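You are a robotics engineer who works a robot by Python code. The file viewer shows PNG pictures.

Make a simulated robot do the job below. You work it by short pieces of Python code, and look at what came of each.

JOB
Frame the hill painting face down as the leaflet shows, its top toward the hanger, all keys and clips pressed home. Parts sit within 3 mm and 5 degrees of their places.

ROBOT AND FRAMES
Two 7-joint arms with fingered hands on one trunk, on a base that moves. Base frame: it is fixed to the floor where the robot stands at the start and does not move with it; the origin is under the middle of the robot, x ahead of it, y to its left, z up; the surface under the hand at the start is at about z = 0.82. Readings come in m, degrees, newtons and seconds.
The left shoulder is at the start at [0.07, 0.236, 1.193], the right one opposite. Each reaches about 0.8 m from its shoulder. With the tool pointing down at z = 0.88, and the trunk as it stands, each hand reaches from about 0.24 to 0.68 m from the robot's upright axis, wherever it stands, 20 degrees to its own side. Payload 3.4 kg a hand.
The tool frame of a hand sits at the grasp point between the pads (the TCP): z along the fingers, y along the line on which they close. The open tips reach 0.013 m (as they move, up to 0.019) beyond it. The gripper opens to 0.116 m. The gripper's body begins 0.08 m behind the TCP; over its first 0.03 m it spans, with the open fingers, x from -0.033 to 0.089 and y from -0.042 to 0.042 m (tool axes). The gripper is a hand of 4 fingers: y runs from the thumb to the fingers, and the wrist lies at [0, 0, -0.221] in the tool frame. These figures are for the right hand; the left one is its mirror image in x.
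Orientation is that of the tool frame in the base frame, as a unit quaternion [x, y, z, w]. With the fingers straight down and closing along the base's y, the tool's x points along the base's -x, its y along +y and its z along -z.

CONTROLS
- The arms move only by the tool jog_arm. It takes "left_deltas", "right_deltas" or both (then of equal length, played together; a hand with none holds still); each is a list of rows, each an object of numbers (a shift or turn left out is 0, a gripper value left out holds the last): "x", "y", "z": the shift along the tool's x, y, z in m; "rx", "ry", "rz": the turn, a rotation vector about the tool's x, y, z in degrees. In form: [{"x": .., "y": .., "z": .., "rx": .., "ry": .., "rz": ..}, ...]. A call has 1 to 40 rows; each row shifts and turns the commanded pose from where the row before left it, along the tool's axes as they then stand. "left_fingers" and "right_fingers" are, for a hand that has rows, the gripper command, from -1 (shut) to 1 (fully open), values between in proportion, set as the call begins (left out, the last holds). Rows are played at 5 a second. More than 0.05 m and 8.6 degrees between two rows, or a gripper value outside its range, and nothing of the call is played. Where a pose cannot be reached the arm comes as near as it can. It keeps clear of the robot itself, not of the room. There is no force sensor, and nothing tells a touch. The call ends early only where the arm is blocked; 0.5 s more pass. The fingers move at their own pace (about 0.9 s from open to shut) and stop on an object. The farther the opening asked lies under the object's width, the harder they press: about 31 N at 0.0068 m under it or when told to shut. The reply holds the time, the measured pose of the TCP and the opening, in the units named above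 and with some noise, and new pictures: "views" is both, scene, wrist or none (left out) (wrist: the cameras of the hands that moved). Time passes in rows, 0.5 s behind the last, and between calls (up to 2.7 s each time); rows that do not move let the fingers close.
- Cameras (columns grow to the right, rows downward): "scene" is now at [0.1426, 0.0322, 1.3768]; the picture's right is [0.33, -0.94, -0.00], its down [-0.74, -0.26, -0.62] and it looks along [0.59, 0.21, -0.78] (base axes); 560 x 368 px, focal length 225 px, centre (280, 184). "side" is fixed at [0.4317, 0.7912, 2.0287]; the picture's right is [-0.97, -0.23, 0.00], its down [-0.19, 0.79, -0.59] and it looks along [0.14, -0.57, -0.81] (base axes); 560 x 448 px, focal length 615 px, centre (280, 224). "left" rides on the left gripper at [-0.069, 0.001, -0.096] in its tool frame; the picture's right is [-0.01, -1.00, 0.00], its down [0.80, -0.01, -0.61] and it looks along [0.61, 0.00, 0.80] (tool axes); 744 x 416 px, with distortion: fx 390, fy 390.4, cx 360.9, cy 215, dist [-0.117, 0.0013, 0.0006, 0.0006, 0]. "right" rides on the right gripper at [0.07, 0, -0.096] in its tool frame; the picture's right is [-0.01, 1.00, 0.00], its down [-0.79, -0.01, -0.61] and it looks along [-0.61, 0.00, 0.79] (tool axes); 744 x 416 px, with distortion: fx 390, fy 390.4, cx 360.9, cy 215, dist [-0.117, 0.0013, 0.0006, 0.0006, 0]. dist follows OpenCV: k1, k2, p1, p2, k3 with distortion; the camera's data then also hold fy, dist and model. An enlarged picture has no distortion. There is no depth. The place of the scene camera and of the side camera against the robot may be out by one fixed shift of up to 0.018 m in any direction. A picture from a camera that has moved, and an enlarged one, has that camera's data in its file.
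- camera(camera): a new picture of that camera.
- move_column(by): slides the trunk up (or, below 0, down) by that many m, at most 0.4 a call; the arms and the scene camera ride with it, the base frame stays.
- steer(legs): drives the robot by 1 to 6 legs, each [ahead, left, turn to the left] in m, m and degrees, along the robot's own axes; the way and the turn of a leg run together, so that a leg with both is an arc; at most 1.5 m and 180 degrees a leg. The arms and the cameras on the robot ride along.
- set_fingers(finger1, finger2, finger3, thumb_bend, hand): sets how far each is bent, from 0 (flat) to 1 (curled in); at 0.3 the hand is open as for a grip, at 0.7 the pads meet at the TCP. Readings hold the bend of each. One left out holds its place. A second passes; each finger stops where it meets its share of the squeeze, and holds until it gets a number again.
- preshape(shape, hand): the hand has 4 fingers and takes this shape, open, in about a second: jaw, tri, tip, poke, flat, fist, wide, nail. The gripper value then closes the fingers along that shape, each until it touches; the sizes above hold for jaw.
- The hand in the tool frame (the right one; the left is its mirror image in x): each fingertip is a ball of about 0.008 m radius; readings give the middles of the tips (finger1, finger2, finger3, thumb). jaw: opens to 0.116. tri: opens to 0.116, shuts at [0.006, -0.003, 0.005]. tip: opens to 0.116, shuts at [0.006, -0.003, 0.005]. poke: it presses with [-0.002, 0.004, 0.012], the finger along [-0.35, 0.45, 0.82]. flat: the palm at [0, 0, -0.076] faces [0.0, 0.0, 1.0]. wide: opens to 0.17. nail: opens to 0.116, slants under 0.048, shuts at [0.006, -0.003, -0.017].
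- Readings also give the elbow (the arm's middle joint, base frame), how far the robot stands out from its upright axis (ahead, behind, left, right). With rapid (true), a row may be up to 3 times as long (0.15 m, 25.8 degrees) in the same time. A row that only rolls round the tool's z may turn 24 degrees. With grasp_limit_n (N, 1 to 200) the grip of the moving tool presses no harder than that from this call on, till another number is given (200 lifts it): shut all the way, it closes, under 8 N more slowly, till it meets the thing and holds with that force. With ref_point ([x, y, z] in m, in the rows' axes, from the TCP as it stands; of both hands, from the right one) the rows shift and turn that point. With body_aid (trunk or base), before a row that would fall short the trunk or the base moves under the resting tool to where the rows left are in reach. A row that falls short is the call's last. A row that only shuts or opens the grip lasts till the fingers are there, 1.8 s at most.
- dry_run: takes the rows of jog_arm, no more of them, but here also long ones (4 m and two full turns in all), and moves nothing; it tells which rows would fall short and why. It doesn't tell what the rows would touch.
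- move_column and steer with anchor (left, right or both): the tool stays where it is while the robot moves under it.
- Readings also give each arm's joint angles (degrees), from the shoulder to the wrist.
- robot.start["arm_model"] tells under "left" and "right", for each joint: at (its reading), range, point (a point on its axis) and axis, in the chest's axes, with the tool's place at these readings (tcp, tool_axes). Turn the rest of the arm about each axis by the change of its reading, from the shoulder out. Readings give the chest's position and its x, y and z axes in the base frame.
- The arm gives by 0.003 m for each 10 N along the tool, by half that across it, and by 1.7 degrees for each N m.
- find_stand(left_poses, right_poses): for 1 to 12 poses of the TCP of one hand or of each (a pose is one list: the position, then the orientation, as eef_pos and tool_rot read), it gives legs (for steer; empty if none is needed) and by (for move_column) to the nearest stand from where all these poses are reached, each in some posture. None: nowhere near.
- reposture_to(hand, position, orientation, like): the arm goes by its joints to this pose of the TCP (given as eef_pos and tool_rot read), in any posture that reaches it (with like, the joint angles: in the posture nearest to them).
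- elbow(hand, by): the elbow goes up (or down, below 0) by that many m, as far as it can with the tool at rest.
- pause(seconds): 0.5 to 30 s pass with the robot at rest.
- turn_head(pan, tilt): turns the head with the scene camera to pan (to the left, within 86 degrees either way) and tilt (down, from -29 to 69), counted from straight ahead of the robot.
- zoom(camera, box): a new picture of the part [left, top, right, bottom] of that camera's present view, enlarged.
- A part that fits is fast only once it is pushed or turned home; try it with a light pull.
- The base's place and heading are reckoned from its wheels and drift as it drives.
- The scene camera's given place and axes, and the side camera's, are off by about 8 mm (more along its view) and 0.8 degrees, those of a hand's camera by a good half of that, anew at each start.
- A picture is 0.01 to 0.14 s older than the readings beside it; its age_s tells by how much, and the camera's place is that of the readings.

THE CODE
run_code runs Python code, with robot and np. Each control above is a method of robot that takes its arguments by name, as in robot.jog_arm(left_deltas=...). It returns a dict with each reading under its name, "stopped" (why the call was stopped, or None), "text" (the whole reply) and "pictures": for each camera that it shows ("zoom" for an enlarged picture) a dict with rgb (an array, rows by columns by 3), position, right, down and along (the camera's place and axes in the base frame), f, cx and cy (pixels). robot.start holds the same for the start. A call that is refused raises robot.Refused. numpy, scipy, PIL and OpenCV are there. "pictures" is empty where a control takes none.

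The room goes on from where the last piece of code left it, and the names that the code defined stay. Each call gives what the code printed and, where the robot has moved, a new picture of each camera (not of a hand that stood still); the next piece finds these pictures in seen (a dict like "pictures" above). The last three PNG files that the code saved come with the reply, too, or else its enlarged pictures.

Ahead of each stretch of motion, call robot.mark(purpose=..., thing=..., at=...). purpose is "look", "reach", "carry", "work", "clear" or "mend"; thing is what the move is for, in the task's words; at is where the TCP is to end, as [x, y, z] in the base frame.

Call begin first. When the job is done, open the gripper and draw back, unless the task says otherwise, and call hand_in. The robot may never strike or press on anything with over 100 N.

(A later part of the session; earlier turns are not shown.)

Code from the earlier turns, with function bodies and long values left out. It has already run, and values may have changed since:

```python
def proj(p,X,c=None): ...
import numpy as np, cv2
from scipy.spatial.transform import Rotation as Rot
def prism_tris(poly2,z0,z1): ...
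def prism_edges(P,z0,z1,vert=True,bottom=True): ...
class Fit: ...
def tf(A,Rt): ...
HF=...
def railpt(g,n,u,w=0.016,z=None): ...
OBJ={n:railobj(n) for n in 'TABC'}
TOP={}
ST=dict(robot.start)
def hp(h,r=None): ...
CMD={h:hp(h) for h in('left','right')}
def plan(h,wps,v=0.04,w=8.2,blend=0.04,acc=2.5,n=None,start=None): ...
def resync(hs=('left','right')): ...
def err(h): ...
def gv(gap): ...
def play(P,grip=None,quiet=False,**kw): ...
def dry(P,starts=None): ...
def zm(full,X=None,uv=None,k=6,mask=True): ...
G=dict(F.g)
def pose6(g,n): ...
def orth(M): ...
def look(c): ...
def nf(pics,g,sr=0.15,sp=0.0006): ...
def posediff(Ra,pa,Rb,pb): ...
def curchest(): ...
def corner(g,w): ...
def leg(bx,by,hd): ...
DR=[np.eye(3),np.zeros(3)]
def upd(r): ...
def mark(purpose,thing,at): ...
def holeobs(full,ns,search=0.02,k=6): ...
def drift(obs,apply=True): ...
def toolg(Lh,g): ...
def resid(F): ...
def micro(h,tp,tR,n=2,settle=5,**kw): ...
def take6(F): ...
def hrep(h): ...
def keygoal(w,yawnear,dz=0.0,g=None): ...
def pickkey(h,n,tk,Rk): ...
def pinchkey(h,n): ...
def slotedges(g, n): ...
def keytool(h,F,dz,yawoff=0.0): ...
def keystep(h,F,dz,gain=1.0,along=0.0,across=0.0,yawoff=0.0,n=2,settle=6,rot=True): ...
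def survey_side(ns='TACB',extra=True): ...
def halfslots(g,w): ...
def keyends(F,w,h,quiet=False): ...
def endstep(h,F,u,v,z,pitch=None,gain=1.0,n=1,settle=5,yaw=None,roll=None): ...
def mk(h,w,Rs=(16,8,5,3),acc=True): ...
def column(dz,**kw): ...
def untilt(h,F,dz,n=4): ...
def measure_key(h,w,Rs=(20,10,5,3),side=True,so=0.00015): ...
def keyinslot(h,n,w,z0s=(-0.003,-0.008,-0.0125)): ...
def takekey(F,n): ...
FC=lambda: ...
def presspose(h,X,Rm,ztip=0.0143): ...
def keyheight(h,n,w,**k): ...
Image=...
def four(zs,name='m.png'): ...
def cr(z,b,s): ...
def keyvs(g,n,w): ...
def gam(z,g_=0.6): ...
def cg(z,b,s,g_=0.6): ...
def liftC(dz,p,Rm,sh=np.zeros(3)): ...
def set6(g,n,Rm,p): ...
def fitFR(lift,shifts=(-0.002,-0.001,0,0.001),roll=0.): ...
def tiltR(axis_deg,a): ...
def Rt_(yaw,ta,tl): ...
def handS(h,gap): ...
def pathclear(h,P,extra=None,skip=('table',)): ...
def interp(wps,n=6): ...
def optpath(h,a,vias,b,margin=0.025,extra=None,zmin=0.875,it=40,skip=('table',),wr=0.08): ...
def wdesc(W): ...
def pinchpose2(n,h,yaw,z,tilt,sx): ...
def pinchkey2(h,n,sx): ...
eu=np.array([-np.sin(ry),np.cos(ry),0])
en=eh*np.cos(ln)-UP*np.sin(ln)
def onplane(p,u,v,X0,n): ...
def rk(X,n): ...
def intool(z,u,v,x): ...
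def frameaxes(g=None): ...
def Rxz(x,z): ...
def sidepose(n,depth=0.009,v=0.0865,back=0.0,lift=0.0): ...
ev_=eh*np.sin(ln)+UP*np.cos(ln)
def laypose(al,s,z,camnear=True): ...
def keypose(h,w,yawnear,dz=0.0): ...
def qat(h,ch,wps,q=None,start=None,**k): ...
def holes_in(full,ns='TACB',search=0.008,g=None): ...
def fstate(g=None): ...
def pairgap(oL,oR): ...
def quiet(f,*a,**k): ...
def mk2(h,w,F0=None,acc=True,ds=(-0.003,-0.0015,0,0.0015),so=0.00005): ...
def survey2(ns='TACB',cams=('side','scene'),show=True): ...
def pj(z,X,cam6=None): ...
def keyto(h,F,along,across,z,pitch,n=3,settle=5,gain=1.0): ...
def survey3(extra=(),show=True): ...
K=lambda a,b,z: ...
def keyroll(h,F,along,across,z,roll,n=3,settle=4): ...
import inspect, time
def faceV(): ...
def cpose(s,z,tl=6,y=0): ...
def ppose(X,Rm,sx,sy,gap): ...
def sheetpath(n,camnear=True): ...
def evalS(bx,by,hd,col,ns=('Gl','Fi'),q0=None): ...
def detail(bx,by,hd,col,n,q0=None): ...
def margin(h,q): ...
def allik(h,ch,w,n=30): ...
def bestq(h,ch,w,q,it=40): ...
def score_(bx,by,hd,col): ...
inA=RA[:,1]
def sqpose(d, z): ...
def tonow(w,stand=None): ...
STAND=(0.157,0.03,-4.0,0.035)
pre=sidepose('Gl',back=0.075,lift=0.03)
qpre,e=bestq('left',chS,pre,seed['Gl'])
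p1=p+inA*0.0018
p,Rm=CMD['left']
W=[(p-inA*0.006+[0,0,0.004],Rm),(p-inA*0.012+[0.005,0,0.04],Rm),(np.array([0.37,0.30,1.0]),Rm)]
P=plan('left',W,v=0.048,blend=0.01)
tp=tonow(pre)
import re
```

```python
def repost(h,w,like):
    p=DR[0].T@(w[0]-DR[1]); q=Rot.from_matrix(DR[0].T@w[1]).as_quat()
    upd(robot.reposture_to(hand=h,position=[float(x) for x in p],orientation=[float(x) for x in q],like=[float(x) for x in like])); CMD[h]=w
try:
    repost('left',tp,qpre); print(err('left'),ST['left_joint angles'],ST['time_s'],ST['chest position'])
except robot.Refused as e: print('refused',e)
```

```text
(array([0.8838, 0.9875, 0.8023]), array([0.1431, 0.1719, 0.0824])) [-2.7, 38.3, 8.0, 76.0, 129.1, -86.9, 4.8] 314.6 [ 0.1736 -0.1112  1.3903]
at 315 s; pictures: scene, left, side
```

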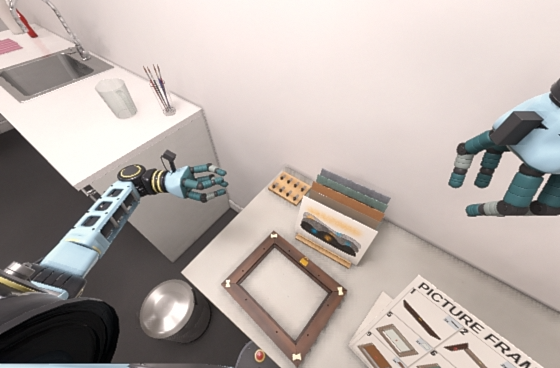

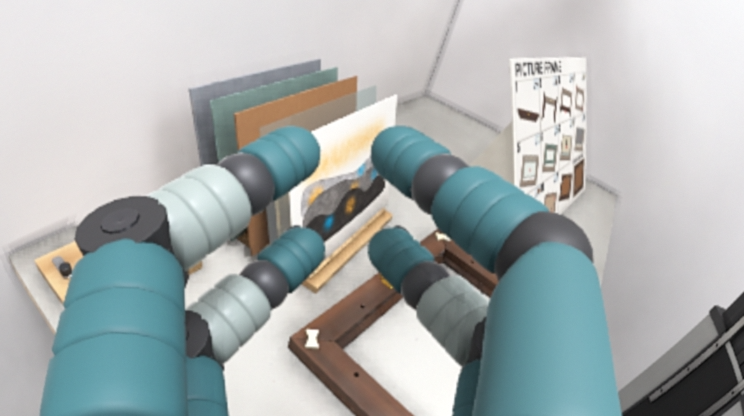

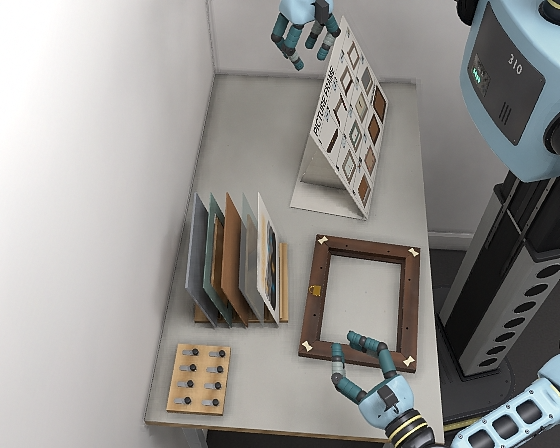

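```python
survey3(show=False); fstate()
lg=leg(*STAND[:3]); print(lg)
c0,C0=curchest(); mark('reach','glass',(pre[0]+[0,0,0.16]).tolist())
r=upd(robot.steer(legs=[lg])); resync(); print(ST['robot x, y, heading'],ST['time_s'])
r=upd(robot.turn_head(pan=22,tilt=66))
for c_ in('scene','right','left'):
    try: drift(holeobs(look(c_),['T1','T2','A1','A2','B1','B2','C1','C2']),apply=False)
    except Exception as e: print(c_,e)
print(hp('left')[0],hp('right')[0])
```

```text
angles T,A,C,B 4.58 4.63 4.41 4.51
{'FL': (0.44, 0.31), 'FR': (0.98, 0.06), 'NL': (0.1, 0.07), 'NR': (0.09, 0.2)}
   A ends off (along T, inward) [[0.1, 0.5], [-0.1, 0.5]]
   C ends off (along T, inward) [[-0.1, 0.7], [-0.8, 0.7]]
   B ends off (along T, inward) [[-0.2, 0.5], [-0.2, 0.9]]
[0.0107, 0.1457, -31.14]
[np.float64(0.15933308167675045), np.float64(0.02808704754852613), np.float64(-3.4564450450832624)] 316.7
drift [0.577  3.2304] -0.8886510553021413 [('sc', 'T1', -0.1, 0.0), ('sc', 'T2', -0.0, -0.1), ('sc', 'A1', 0.0, -0.1), ('sc', 'A2', 0.2, -0.0), ('sc', 'B1', -0.2, 0.0), ('sc', 'B2', -0.1, -0.1), ('sc', 'C1', 0.2, 0.1), ('sc', 'C2', 0.1, 0.1)]
drift [0.9157 2.1856] -0.8749310644363179 [('ri', 'T1', 0.0, -0.2), ('ri', 'T2', 0.2, -0.3), ('ri', 'A1', -0.3, 0.2), ('ri', 'A2', 0.0, 0.1), ('ri', 'B2', -0.1, 0.3), ('ri', 'C1', 0.2, -0.0), ('ri', 'C2', -0.0, -0.1)]
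drift [0.2715 7.6859] -1.2292703380273686 [('le', 'T1', 0.1, 0.4), ('le', 'C1', -0.1, -0.4)]
[0.6129 0.294  1.1075] [ 0.5429 -0.1637  1.3203]
at 318 s; pictures: scene, right, left, side, t.png
```

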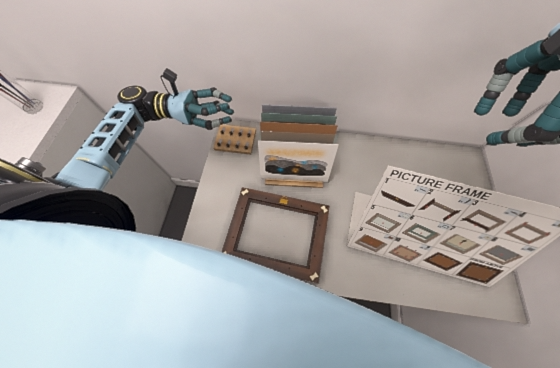

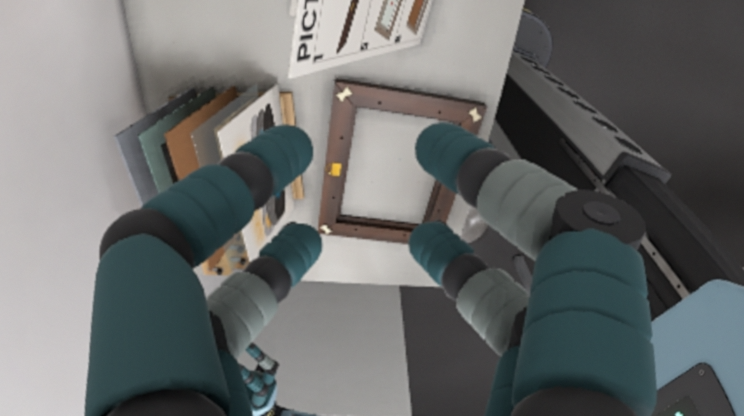

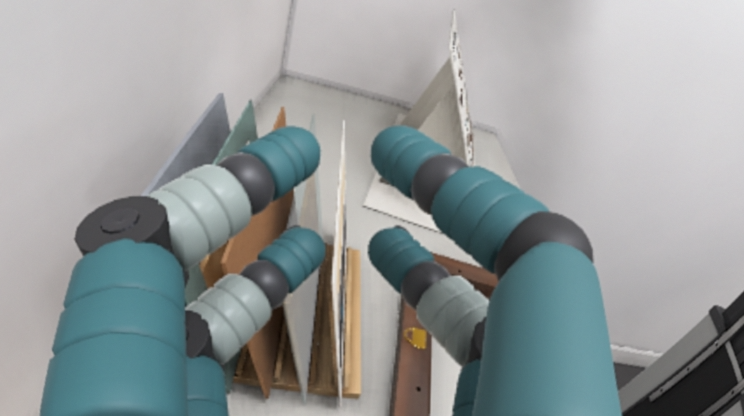

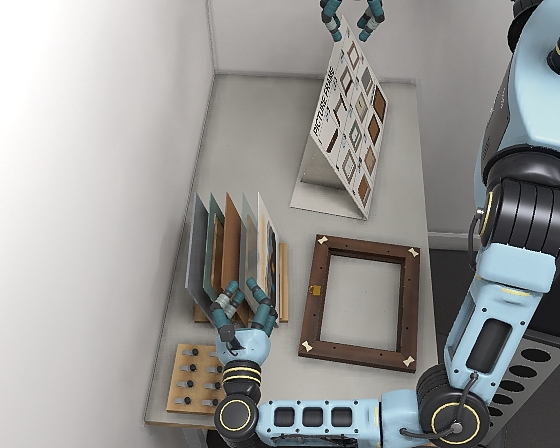

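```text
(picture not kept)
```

```python
ob=[]
for c_ in('scene','right'): ob+=holeobs(look(c_),['T1','T2','A1','A2','B1','B2','C1','C2'])
drift(ob); print(ST['robot x, y, heading'],hp('left')[0],hp('right')[0])
S=look('scene')
zs=[zm(S,uv=u,k=6,mask=False) for u in((398,228),(478,245),(392,252),(462,268))]
W=Image.new('RGB',(1680,1104))
for i,z in enumerate(zs): W.paste(Image.fromarray(z['rgb']).resize((840,552),Image.BICUBIC),(840*(i%2),552*(i//2)))
W.save('m.png')
```

```text
drift [0.6983 2.9138] -0.9029375314389129 [('sc', 'T1', 0.1, -0.4), ('sc', 'T2', 0.1, -0.6), ('sc', 'A1', 0.2, -0.5), ('sc', 'A2', 0.3, -0.5), ('sc', 'B1', -0.1, -0.4), ('sc', 'B2', 0.0, -0.5), ('sc', 'C1', 0.3, -0.3), ('sc', 'C2', 0.2, -0.3), ('ri', 'T1', -0.1, 0.3), ('ri', 'T2', 0.0, 0.2), ('ri', 'A1', -0.4, 0.8), ('ri', 'A2', -0.1, 0.6), ('ri', 'B2', -0.3, 0.9), ('ri', 'C1', 0.0, 0.5), ('ri', 'C2', -0.3, 0.4)]
[np.float64(0.16045424222667404), np.float64(0.028486543530494696), np.float64(-4.359382576522175)] [0.6182 0.2872 1.1075] [ 0.5409 -0.1693  1.3203]
at 318 s; pictures: t.png, m.png
```

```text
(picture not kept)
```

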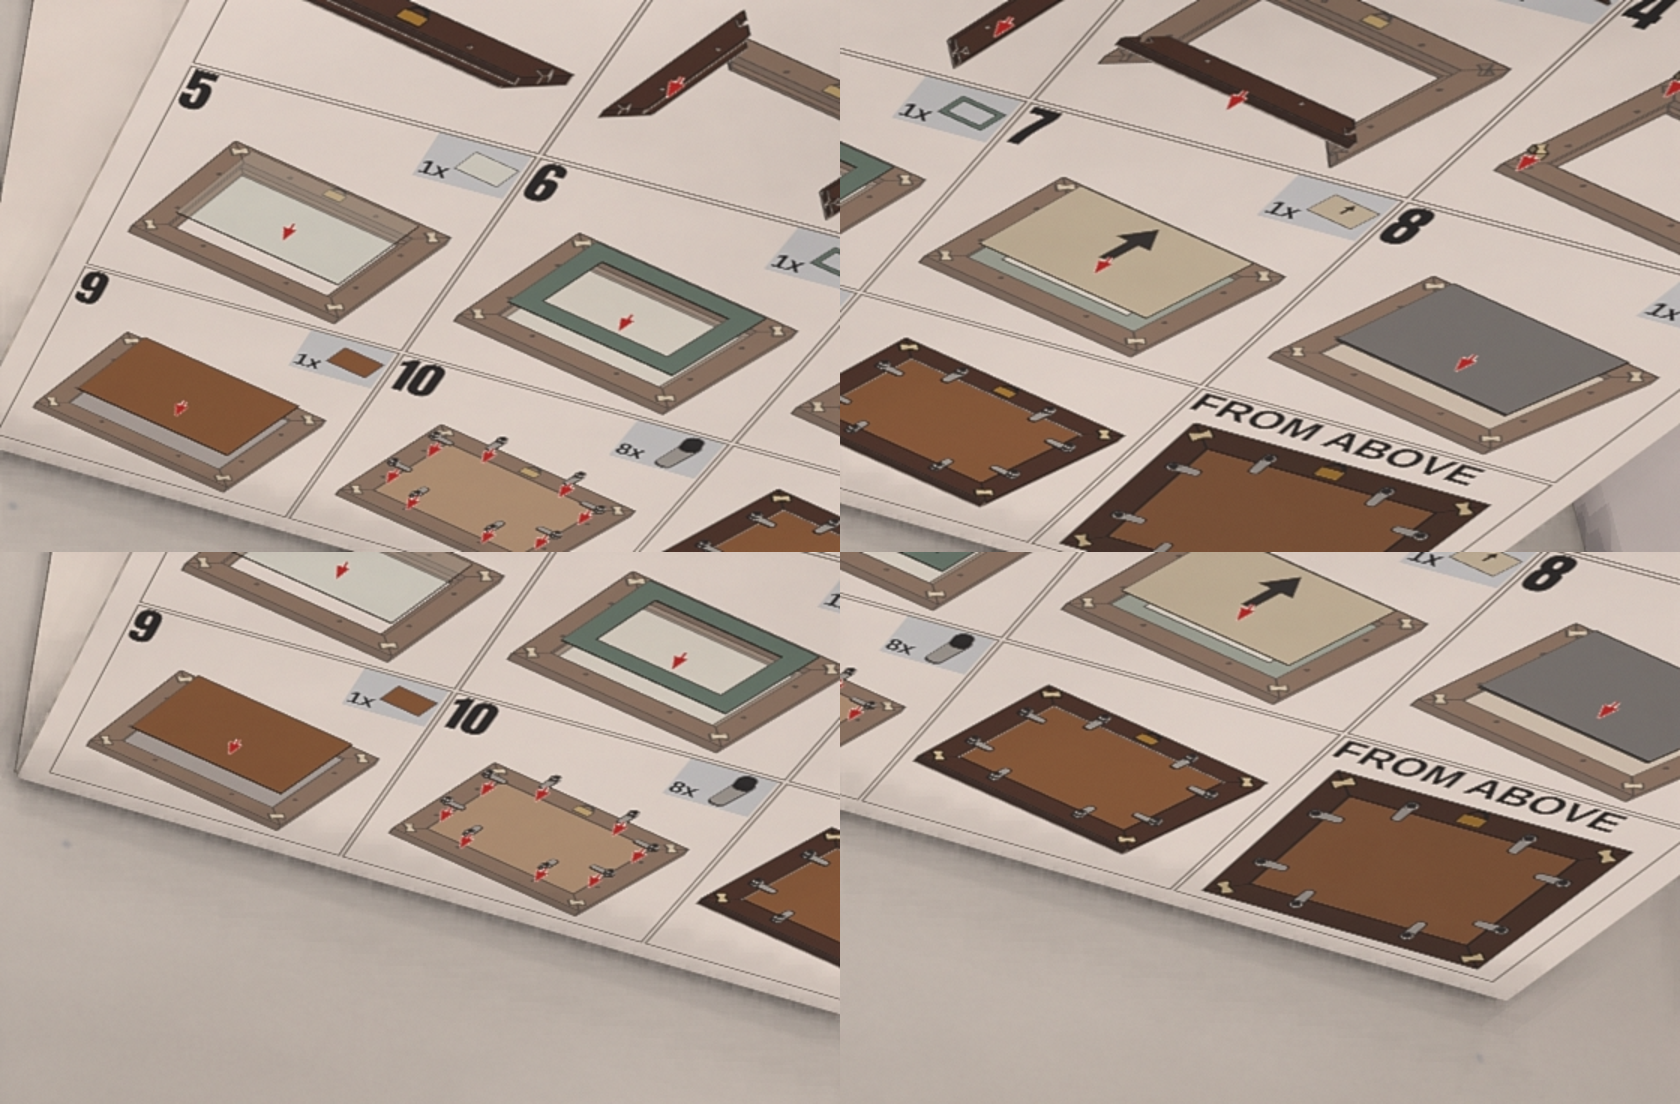

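```python
mark('reach','glass',(CMD['left'][0]+[0,0,-0.16]).tolist())
column(-0.16); print(err('left'),err('right'),ST['chest position'])
Ll=look('left'); X=sidepose('Gl')[0]
z=zm(Ll,X,k=2.5,mask=False); z2=zm(Ll,TOP['Gl'][0]-ev_*0.02,k=2.5,mask=False); D=look('side'); S=look('scene')
four([z,z2,zm(D,X,k=4,mask=False),zm(S,X,k=4,mask=False)])
```

```text
column -0.16 chest moved -159.5 dq {'left': [0.0, 0.1, 0.1, -0.1, 0.0, -0.1, 0.0], 'right': [0.1, 0.0, -0.1, 0.0, 0.1, 0.1, 0.1]} t 320.4
(array([ 0.797 , -0.3078,  1.6   ]), array([ 0., -0.,  0.])) (array([-1.1873,  1.3117,  0.5   ]), array([-0., -0.,  0.])) [0.1584 0.031  1.2308]
at 320 s; pictures: scene, right, left, side, t.png, m.png
```

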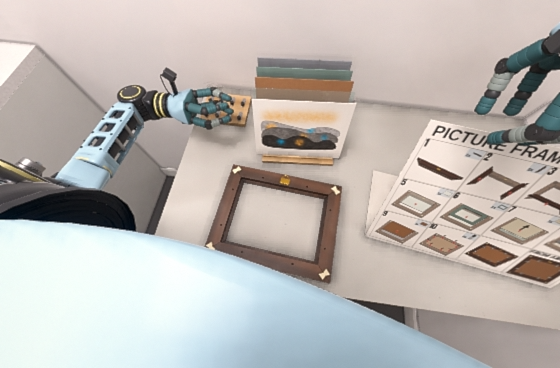

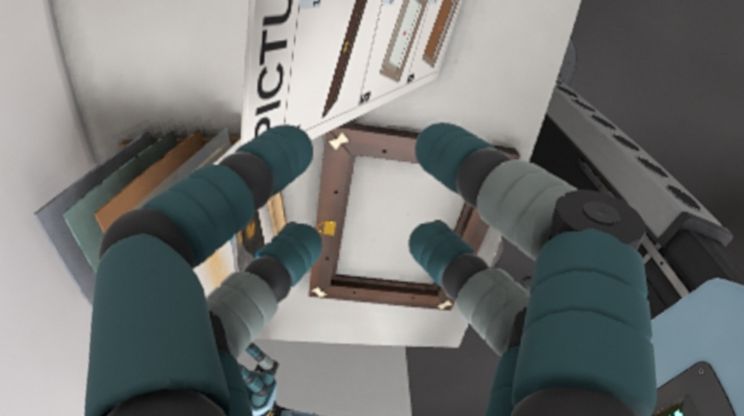

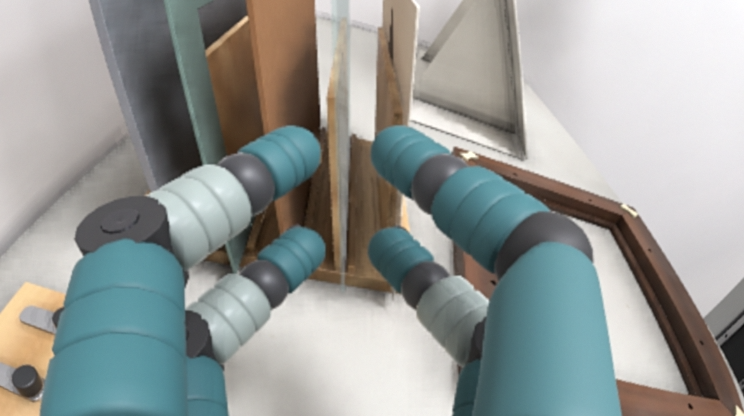

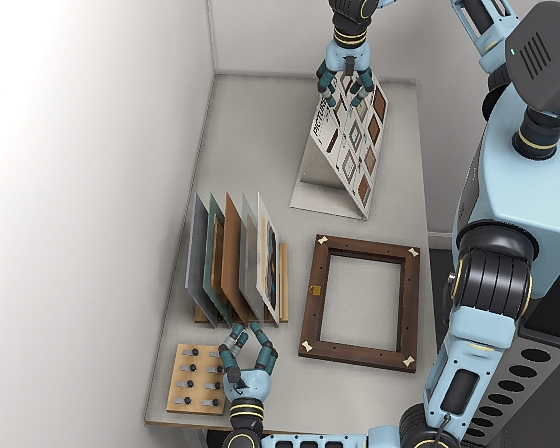

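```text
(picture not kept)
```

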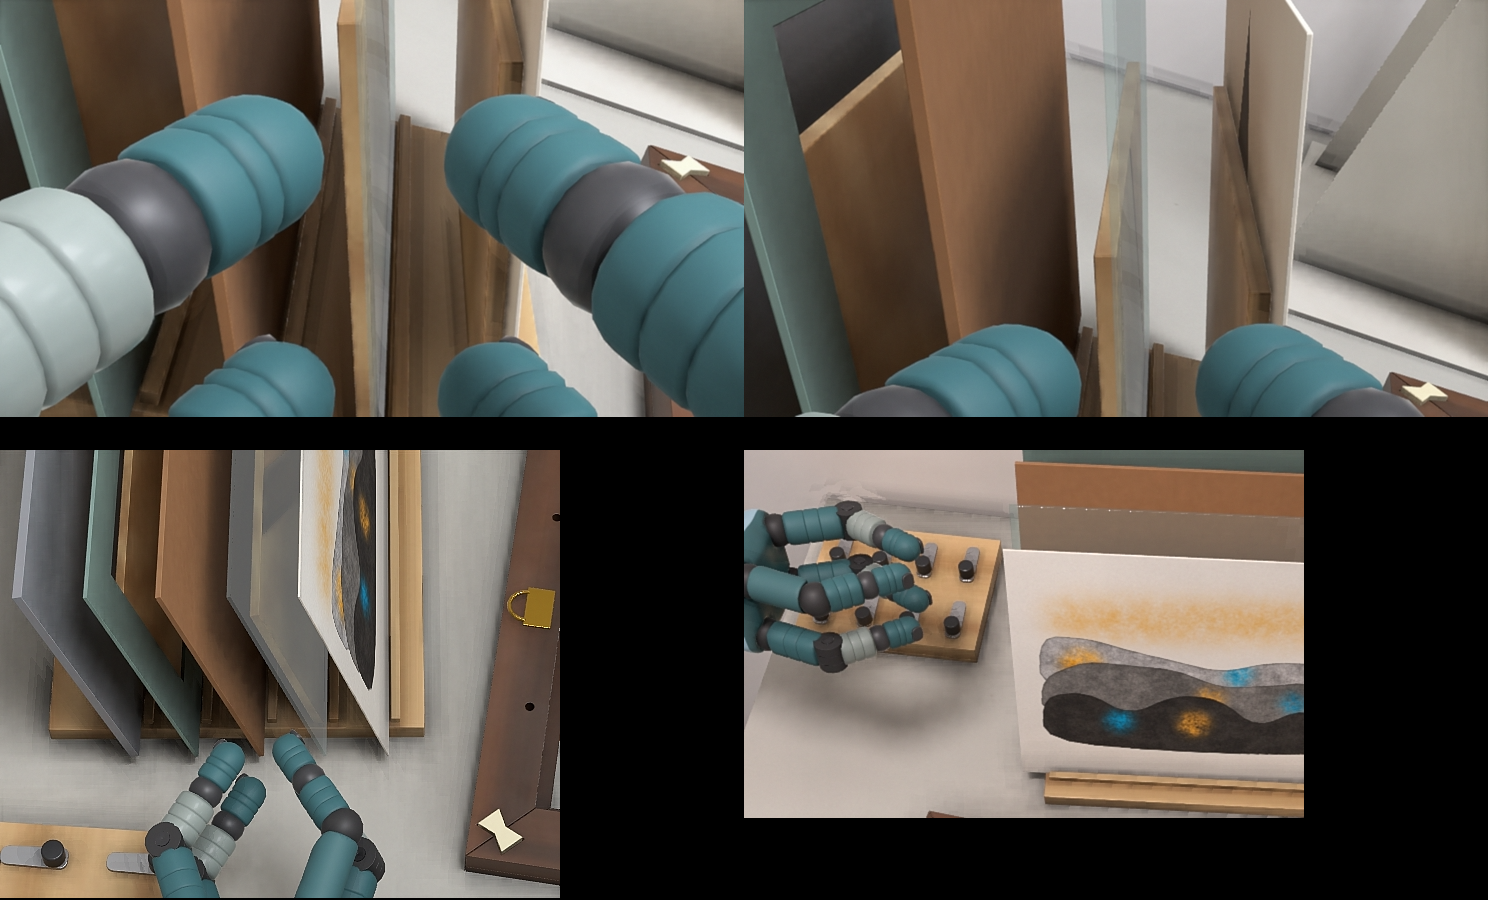

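```python
SL,SW=0.233,0.173; TH=dict(Gl=0.002,M=0.002,P=0.0015,Fi=0.005,Bk=0.003)
def rectp(a,b): return np.array([[a,-b],[a,b],[-a,b],[-a,-b]])
def sheetshape(n):
    t=TH[n]/2; E=prism_edges(rectp(SL/2,SW/2),-t,t,vert=False)
    if n=='M':
        E=np.r_[E,prism_edges(rectp(0.0865,0.0565),-t,t,vert=False)]
        T=np.concatenate([prism_tris(rectp(a,b)+c,-t,t) for a,b,c in((SL/2,0.015,[0,0.0715]),(SL/2,0.015,[0,-0.0715]),(0.015,0.0565,[0.1015,0]),(0.015,0.0565,[-0.1015,0]))])
    else: T=prism_tris(rectp(SL/2,SW/2),-t,t)
    if n=='Gl': T=T[:1]*1e-3
    return (lambda g:E),(lambda g:T)
SH={n:sheetshape(n) for n in TH}
def setS(g,n,Rm,p): k='s'+n; g.update({k+'R0':Rm,k+'rx':0.,k+'ry':0.,k+'rz':0.,k+'px':p[0],k+'py':p[1],k+'pz':p[2]})
def sobj(n): return (lambda g:tf(SH[n][0](g),pose6(g,'s'+n)),lambda g:tf(SH[n][1](g),pose6(g,'s'+n)))
RR=orth(np.stack([eu,ev_,en],1))
for n in TH: setS(G,n,RR,(TOP[n][0]+TOP[n][1])/2-ev_*SW/2); OBJ['s'+n]=sobj(n)
def spt(n,u,v,w=0,g=None): return tf(np.array([u*SL/2,v*SW/2,w*TH[n]/2]),pose6(g or G,'s'+n))
INR=['P','Gl','Bk','M','Fi']
def fitrack(h,n,Rs=(14,8,5,3),sp=0.001,sr=0.004,k=2.5):
    Lh=look(h); D=look('side'); S=look('scene'); ns=['s'+m for m in INR]
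    vs=[(zm(Lh,spt(n,1,v),k=k),ns) for v in(0.75,0.0,-0.9)]+[(zm(Lh,X,k=3),['T','C']) for X in(corner(G,'FR'),railpt(G,'T',0.05)) if 0<proj(Lh,X)[0][0]<744]
    vs+=[(zm(D,spt(n,u,v),k=5),ns) for u,v in((1,0.6),(-0.9,0.8),(1,-0.6))]+[(zm(S,spt(n,u,0.8),k=5),ns) for u in(0.9,-0.9)]+[(zm(S,corner(G,w)*0.8+FC()*0.2,k=5),list('TACB')) for w in('FL','FR')]
    g=dict(G); fr=nf([v[0] for v in vs],g,0.2,0.002); fr.update(nf([Lh],g,0.25,0.002)); pri={}
    for i in range(3): pri[f"n{Lh['pid']}_{i+3}"]=g[f"n{Lh['pid']}_{i+3}"]=((CMD[h][0]+hp(h)[0])/2-Lh['tcp'])[i]*0.7
    for m in ns: fr.update({m+a:sp for a in('px','py','pz')}); fr.update({m+a:sr for a in('rx','ry','rz')})
    F=Fit(g,fr,{k_:OBJ[k_] for k_ in ns+list('TACB')},vs,prior=pri); F.run(Rs,step=8); F.vs=vs; F.Lh=Lh; return F
def showfit(F,idx,sc=1.0,name='m.png'):
    four([np.array(F.draw(F.vs[i][0],F.vs[i][1],scale=sc)) for i in idx],name)
t0=time.time(); Fs=fitrack('left','Gl'); print(time.time()-t0)
t,Rt=toolg(Fs.Lh,Fs.g); print('true-cmd',posediff(CMD['left'][1],CMD['left'][0],Rt,t))
for n in INR:
    Rs_,ps=pose6(Fs.g,'s'+n); print(n,(RR.T@(ps-pose6(G,'s'+n)[1])*1000).round(1),np.degrees(Rot.from_matrix(RR.T@Rs_).as_rotvec()).round(2),'edge in tool',(Rt.T@(spt(n,1,0,0,Fs.g)-t)*1000).round(1))
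print(resid(Fs)); showfit(Fs,[0,1,2,3,5,8])
```

```text
30.435020208358765
true-cmd (array([1.61, 1.9 , 3.34]), array([ 0.01,  0.27, -0.66]))
P [0.2 0.3 0.6] [ 0.18 -0.04  0.01] edge in tool [ 40.7 -27.4  72.2]
Gl [0.2 0.3 0.6] [0.2  0.01 0.02] edge in tool [31.8  4.7 70.6]
Bk [0.3 0.1 1.5] [ 0.19 -0.1  -0.02] edge in tool [24.7 37.8 70.8]
M [0.5 0.4 1.9] [ 0.21 -0.57 -0.2 ] edge in tool [17.  73.1 70.1]
Fi [0.5 0.9 1.7] [ 0.17 -0.02 -0.01] edge in tool [  8.6 102.8  69.7]
[('le', 'sP', 48, 1.15), ('le', 'sGl', 91, 0.58), ('le', 'sBk', 32, 0.17), ('le', 'sM', 29, 0.44), ('le', 'sFi', 13, 0.7), ('le', 'sP', 29, 1.0), ('le', 'sGl', 116, 0.69), ('le', 'sBk', 23, 0.3), ('le', 'sM', 25, 0.52), ('le', 'sFi', 1, 1.53), ('le', 'sP', 11, 0.54), ('le', 'sGl', 59, 1.04), ('le', 'sBk', 5, 0.63), ('le', 'sM', 24, 1.01), ('le', 'sFi', 1, 1.43), ('le', 'T', 20, 1.24), ('le', 'C', 108, 0.28), ('le', 'T', 12, 0.36), ('le', 'C', 56, 0.32), ('si', 'sP', 109, 0.55), ('si', 'sGl', 93, 0.24), ('si', 'sBk', 92, 0.37), ('si', 'sM', 85, 1.31), ('si', 'sFi', 67, 0.13), ('si', 'sP', 75, 0.32), ('si', 'sGl', 54, 0.26), ('si', 'sBk', 70, 0.18), ('si', 'sM', 53, 0.57), ('si', 'sFi', 56, 0.22), ('si', 'sP', 84, 0.6), ('si', 'sGl', 82, 0.21), ('si', 'sBk', 76, 0.55), ('si', 'sM', 74, 0.66), ('si', 'sFi', 32, 0.09), ('sc', 'sP', 60, 0.46), ('sc', 'sGl', 54, 1.13), ('sc', 'sBk', 54, 0.21), ('sc', 'sM', 48, 0.54), ('sc', 'sFi', 12, 0.22), ('sc', 'sP', 62, 0.49), ('sc', 'sGl', 56, 1.7), ('sc', 'sBk', 56, 0.25), ('sc', 'sM', 50, 0.82), ('sc', 'sFi', 3, 0.06), ('sc', 'T', 135, 0.26), ('sc', 'A', 113, 0.18), ('sc', 'T', 139, 0.23), ('sc', 'C', 104, 0.21)]
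at 320 s; pictures: t.png, m.png
```

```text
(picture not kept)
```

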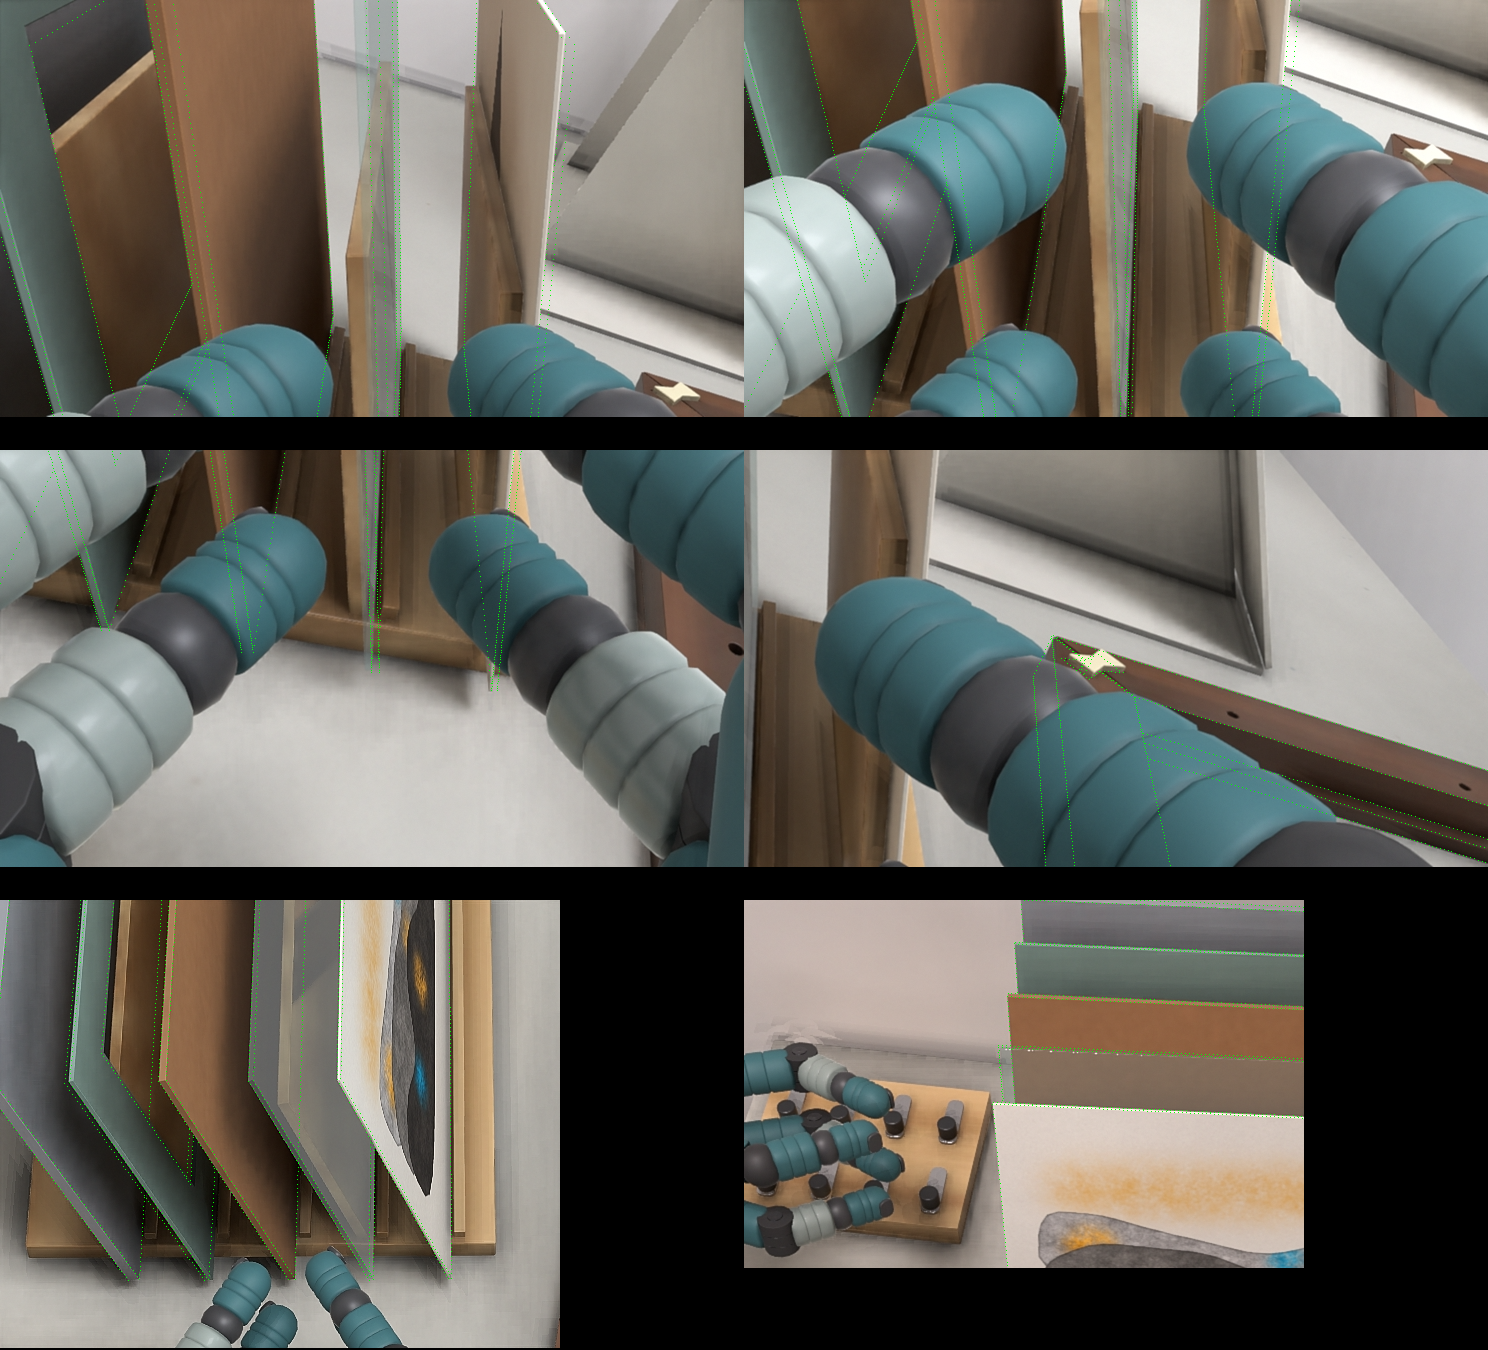

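```python
def handfit(h,Lh,pts,vs=(),Rs=(0,),sp=0.003,sr=0.3,free={},g=None,objs=None):
    g=dict(g or G); fr=nf([Lh],g,sr,sp); fr.update(free); pri={}
    for i in range(3): pri[f"n{Lh['pid']}_{i+3}"]=g[f"n{Lh['pid']}_{i+3}"]=((CMD[h][0]+hp(h)[0])/2-Lh['tcp'])[i]*0.7
    F=Fit(g,fr,objs or OBJ,list(vs),pts=pts,prior=pri); F.run(Rs,step=8); F.Lh=Lh; F.vs=list(vs); t,Rt=toolg(Lh,F.g); F.t,F.Rt=t,Rt
    print('true-cmd',*posediff(CMD[h][1],CMD[h][0],Rt,t),'true-read',*posediff(hp(h)[1],hp(h)[0],Rt,t),resid(F)); return F
v0,v1,v2,v3=[Fs.vs[i][0] for i in range(4)]
pts=[(v0,lambda g:spt('P',1,1,0,g),np.array([563,33.]),1.5),(v2,lambda g:spt('P',1,-1,0,g),np.array([491,240.]),1.5),(v2,lambda g:spt('M',1,-1,0,g),np.array([110,178.]),2.5),
     (v3,lambda g:HF['C2'](g) if np.linalg.norm(HF['C2'](g)-corner(g,'FR'))<0.08 else HF['C1'](g),np.array([488,264.]),1.0),(v3,lambda g:HF['C1'](g) if np.linalg.norm(HF['C2'](g)-corner(g,'FR'))<0.08 else HF['C2'](g),np.array([721,336.]),1.0)]
Fh=handfit('left',Fs.Lh,pts)
for n in INR: print(n,'edge in tool',(Fh.Rt.T@(spt(n,1,0,0,Fh.g)-Fh.t)*1000).round(1))
Fh.vs=Fs.vs; showfit(Fh,[0,1,2,3])
```

```text
true-cmd [-1.12  0.59  1.8 ] [-0.11 -0.02 -0.2 ] true-read [-1.92  0.89  0.2 ] [-0.11 -0.02 -0.2 ] [('le', [0.39, 0.36]), ('le', [-0.32, -0.19]), ('le', [-2.05, -0.55]), ('le', [0.63, 0.17]), ('le', [-0.28, -0.28])]
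P edge in tool [ 39.  -26.2  71.4]
Gl edge in tool [30.4  6.  70.1]
Bk edge in tool [23.1 38.1 70.6]
M edge in tool [15.4 72.  70.4]
Fi edge in tool [  8.1 103.   70.2]
at 320 s; pictures: m.png
```

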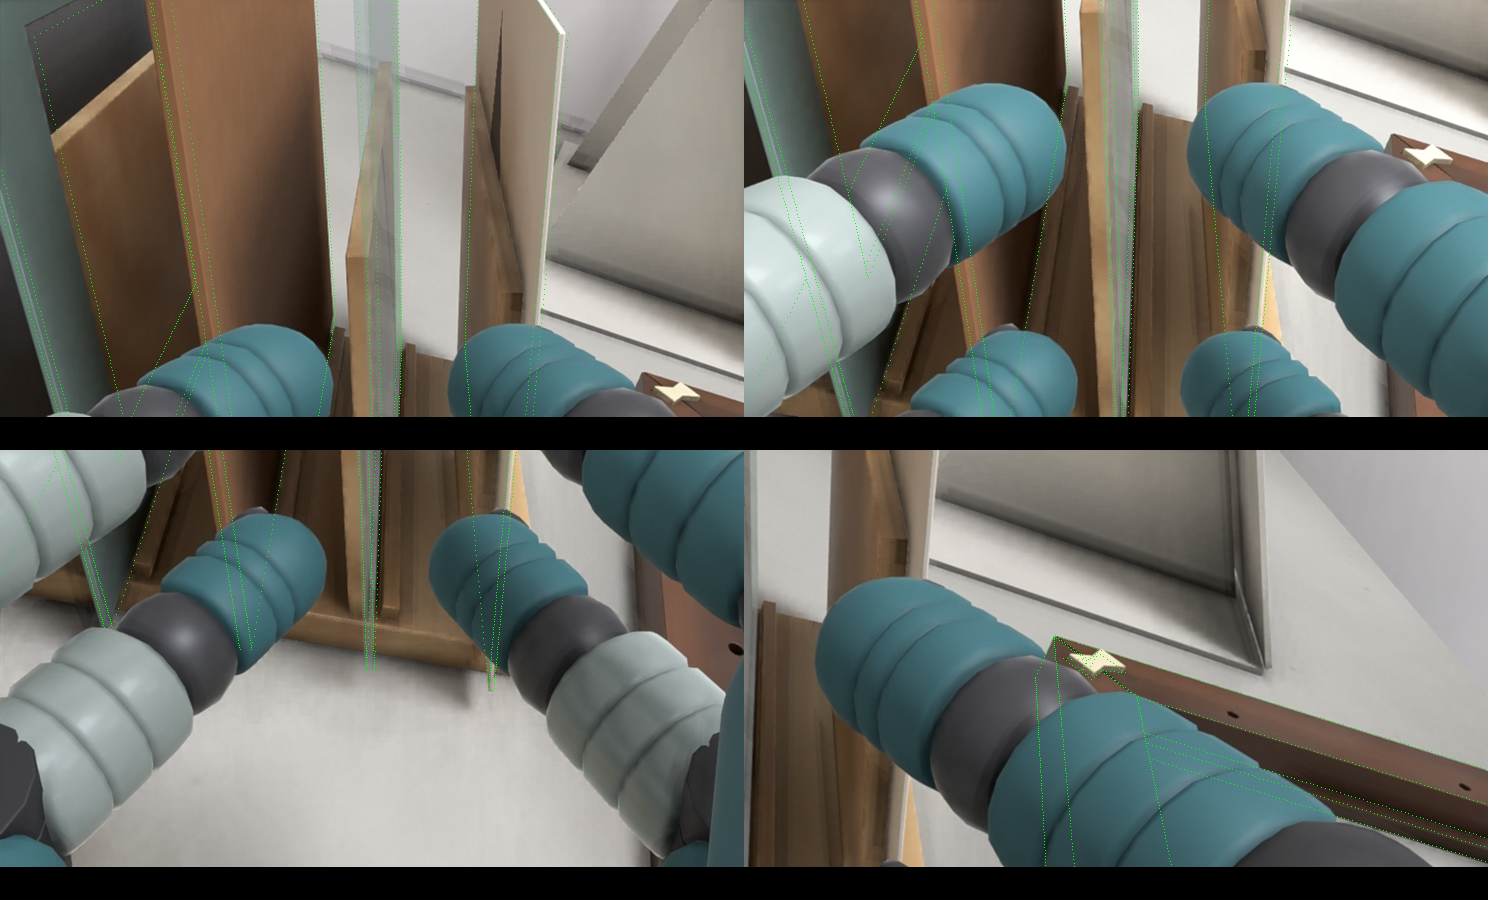

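```python
CMD['left']=(Fh.t,Fh.Rt)
def sgrip(n,depth=0.009,back=0.0,lift=0.0,fwd=0.0005,v=0.0):
    Rs_,ps=pose6(G,'s'+n); return ps+Rs_@[SL/2-(depth-0.005-back),v+lift,-fwd],Rxz(-Rs_[:,1],-Rs_[:,0])
w=sgrip('Gl',back=0.021); P=plan('left',[sgrip('Gl',back=0.035),w],v=0.03,blend=0.012); print(len(P),dry({'left':P}))
mark('reach','glass',sgrip('Gl')[0].tolist())
play({'left':P+[P[-1]]},{'left':gv(0.010)},quiet=True); print(err('left'),ST['left_fingertips'])
Ll=look('left'); za=zm(Ll,spt('Gl',1,0.25),k=2.5,mask=False); zb=zm(Ll,spt('Gl',1,-0.5),k=2.5,mask=False); D=look('side'); S=look('scene'); X=spt('Gl',1,0)
g=dict(G); nf([Ll],g); 
for i in range(3): g[f"n{Ll['pid']}_{i+3}"]=(CMD['left'][0]-Ll['tcp'])[i]
Fv=Fit(g,{},OBJ,[]); ns=['s'+m for m in INR]
four([np.array(Fv.draw(za,ns,scale=1)),np.array(Fv.draw(zb,ns,scale=1)),zm(D,X,k=6,mask=False),zm(S,X,k=6,mask=False)])
```

```text
5 every row is in reach
(array([ 2.9725, -1.4194, -1.8558]), array([ 0.1706, -0.117 ,  0.0177])) [[-0.0193, 0.0131, 0.0048], [0.019, 0.0125, 0.0048], [0.0195, -0.0128, 0.0049], [-0.0194, -0.013, 0.0044]]
at 322 s; pictures: scene, left, side, t.png, m.png
```

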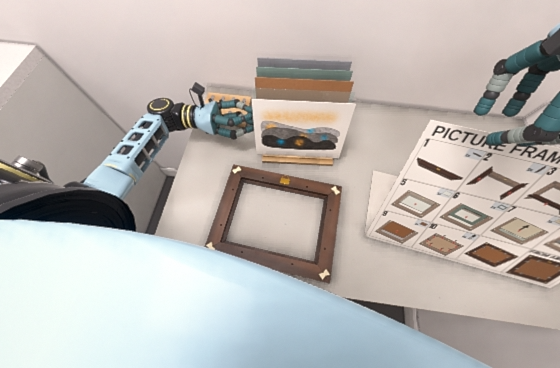

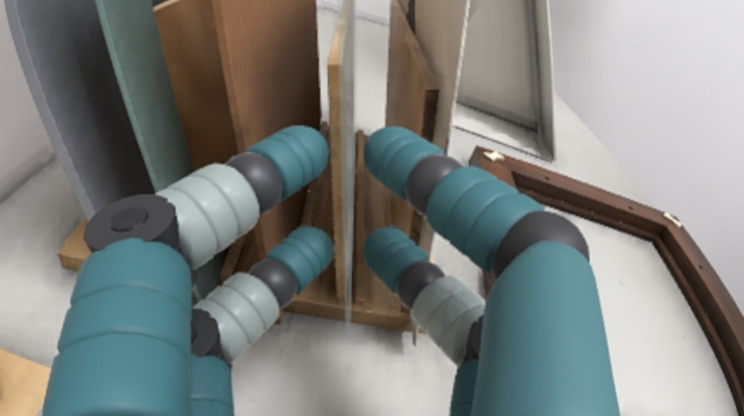

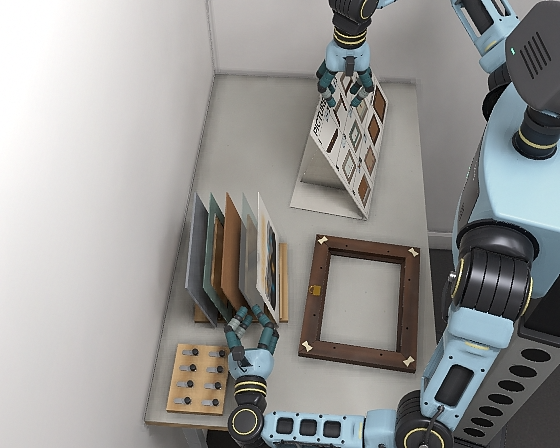

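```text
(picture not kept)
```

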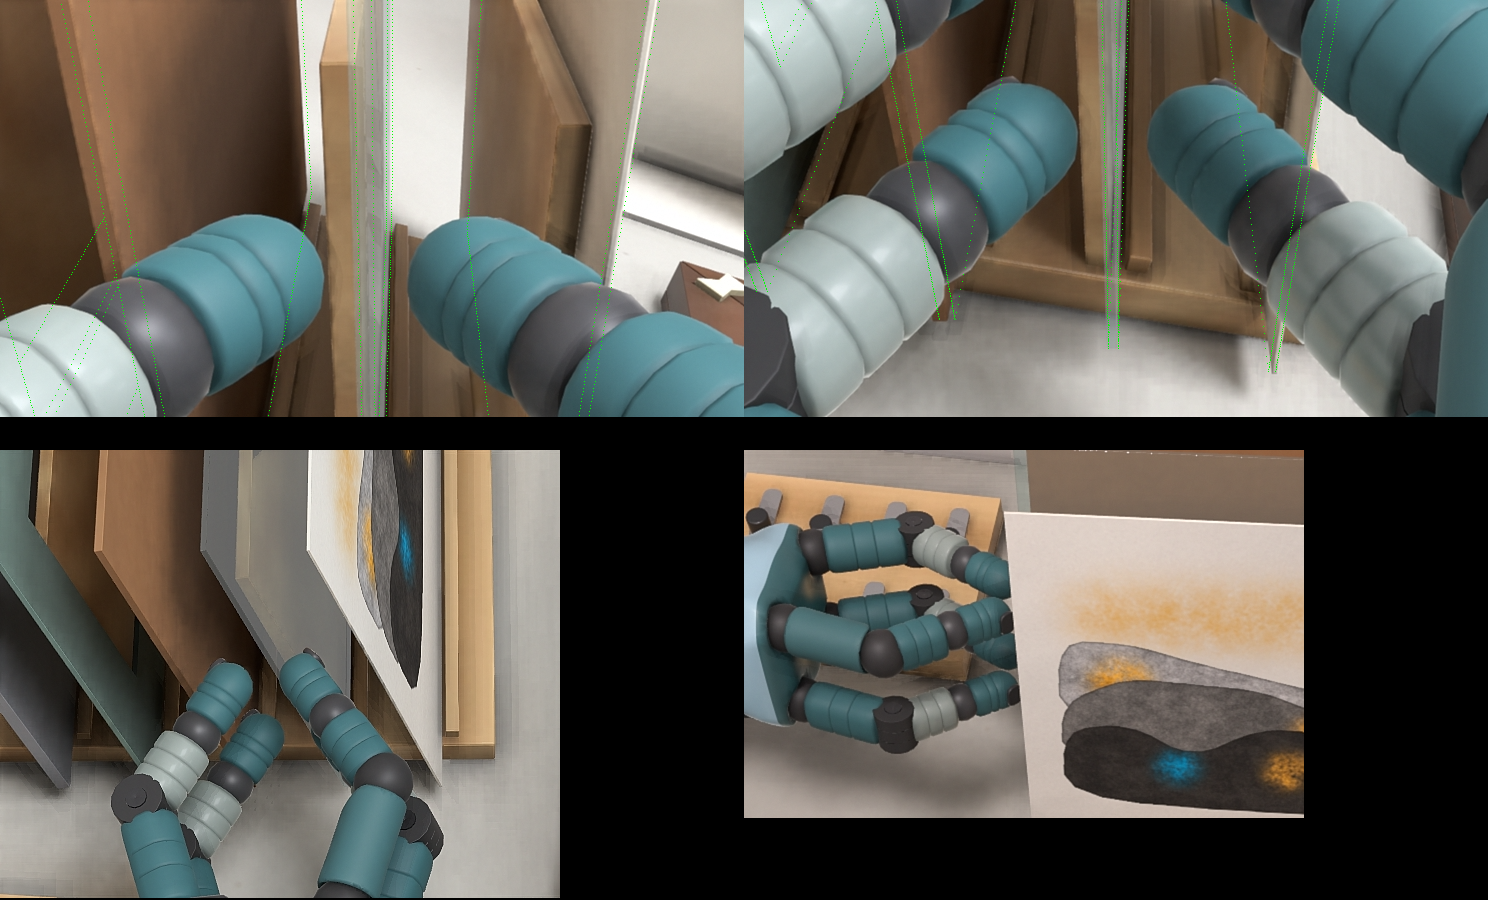

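```python
w=sgrip('Gl'); P=plan('left',[w],v=0.012)
play({'left':P+[P[-1]]},quiet=True); print(err('left'))
play({'left':[w]*2},{'left':-1},quiet=True,grasp_limit_n=31); print(err('left'),ST['left_fingertips'],ST['left_finger_gap'])
Ll=look('left'); za=zm(Ll,spt('Gl',1,0.25),k=2.5,mask=False); zb=zm(Ll,spt('Gl',1,-0.5),k=2.5,mask=False); D=look('side'); S=look('scene'); X=spt('Gl',1,0)
four([za,zb,zm(D,X,k=6,mask=False),zm(S,X,k=6,mask=False)])
```

```text
(array([ 1.0602, -1.1843, -2.4558]), array([ 0.1706, -0.117 ,  0.0177]))
(array([ 1.2602, -1.1863, -2.3558]), array([ 0.2129, -0.0478, -0.0391])) [[-0.0184, 0.006, 0.0039], [0.0195, 0.0057, 0.0036], [0.019, -0.0048, 0.0042], [-0.019, -0.0044, 0.0029]] 0.0004
at 326 s; pictures: scene, left, side, t.png, m.png
```

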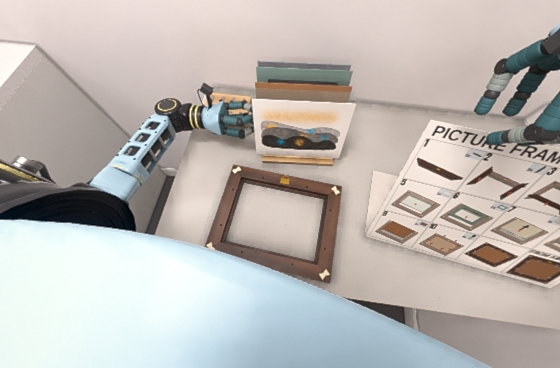

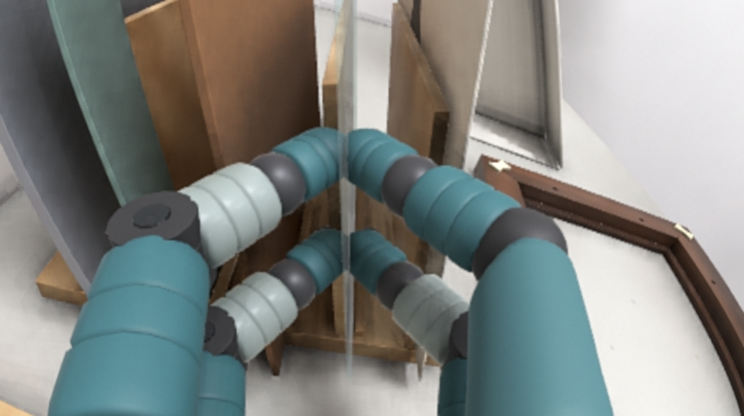

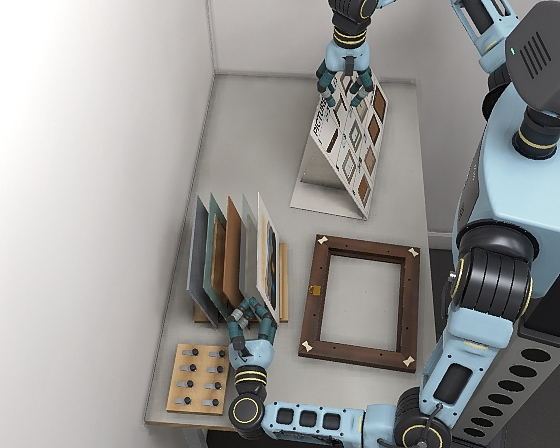

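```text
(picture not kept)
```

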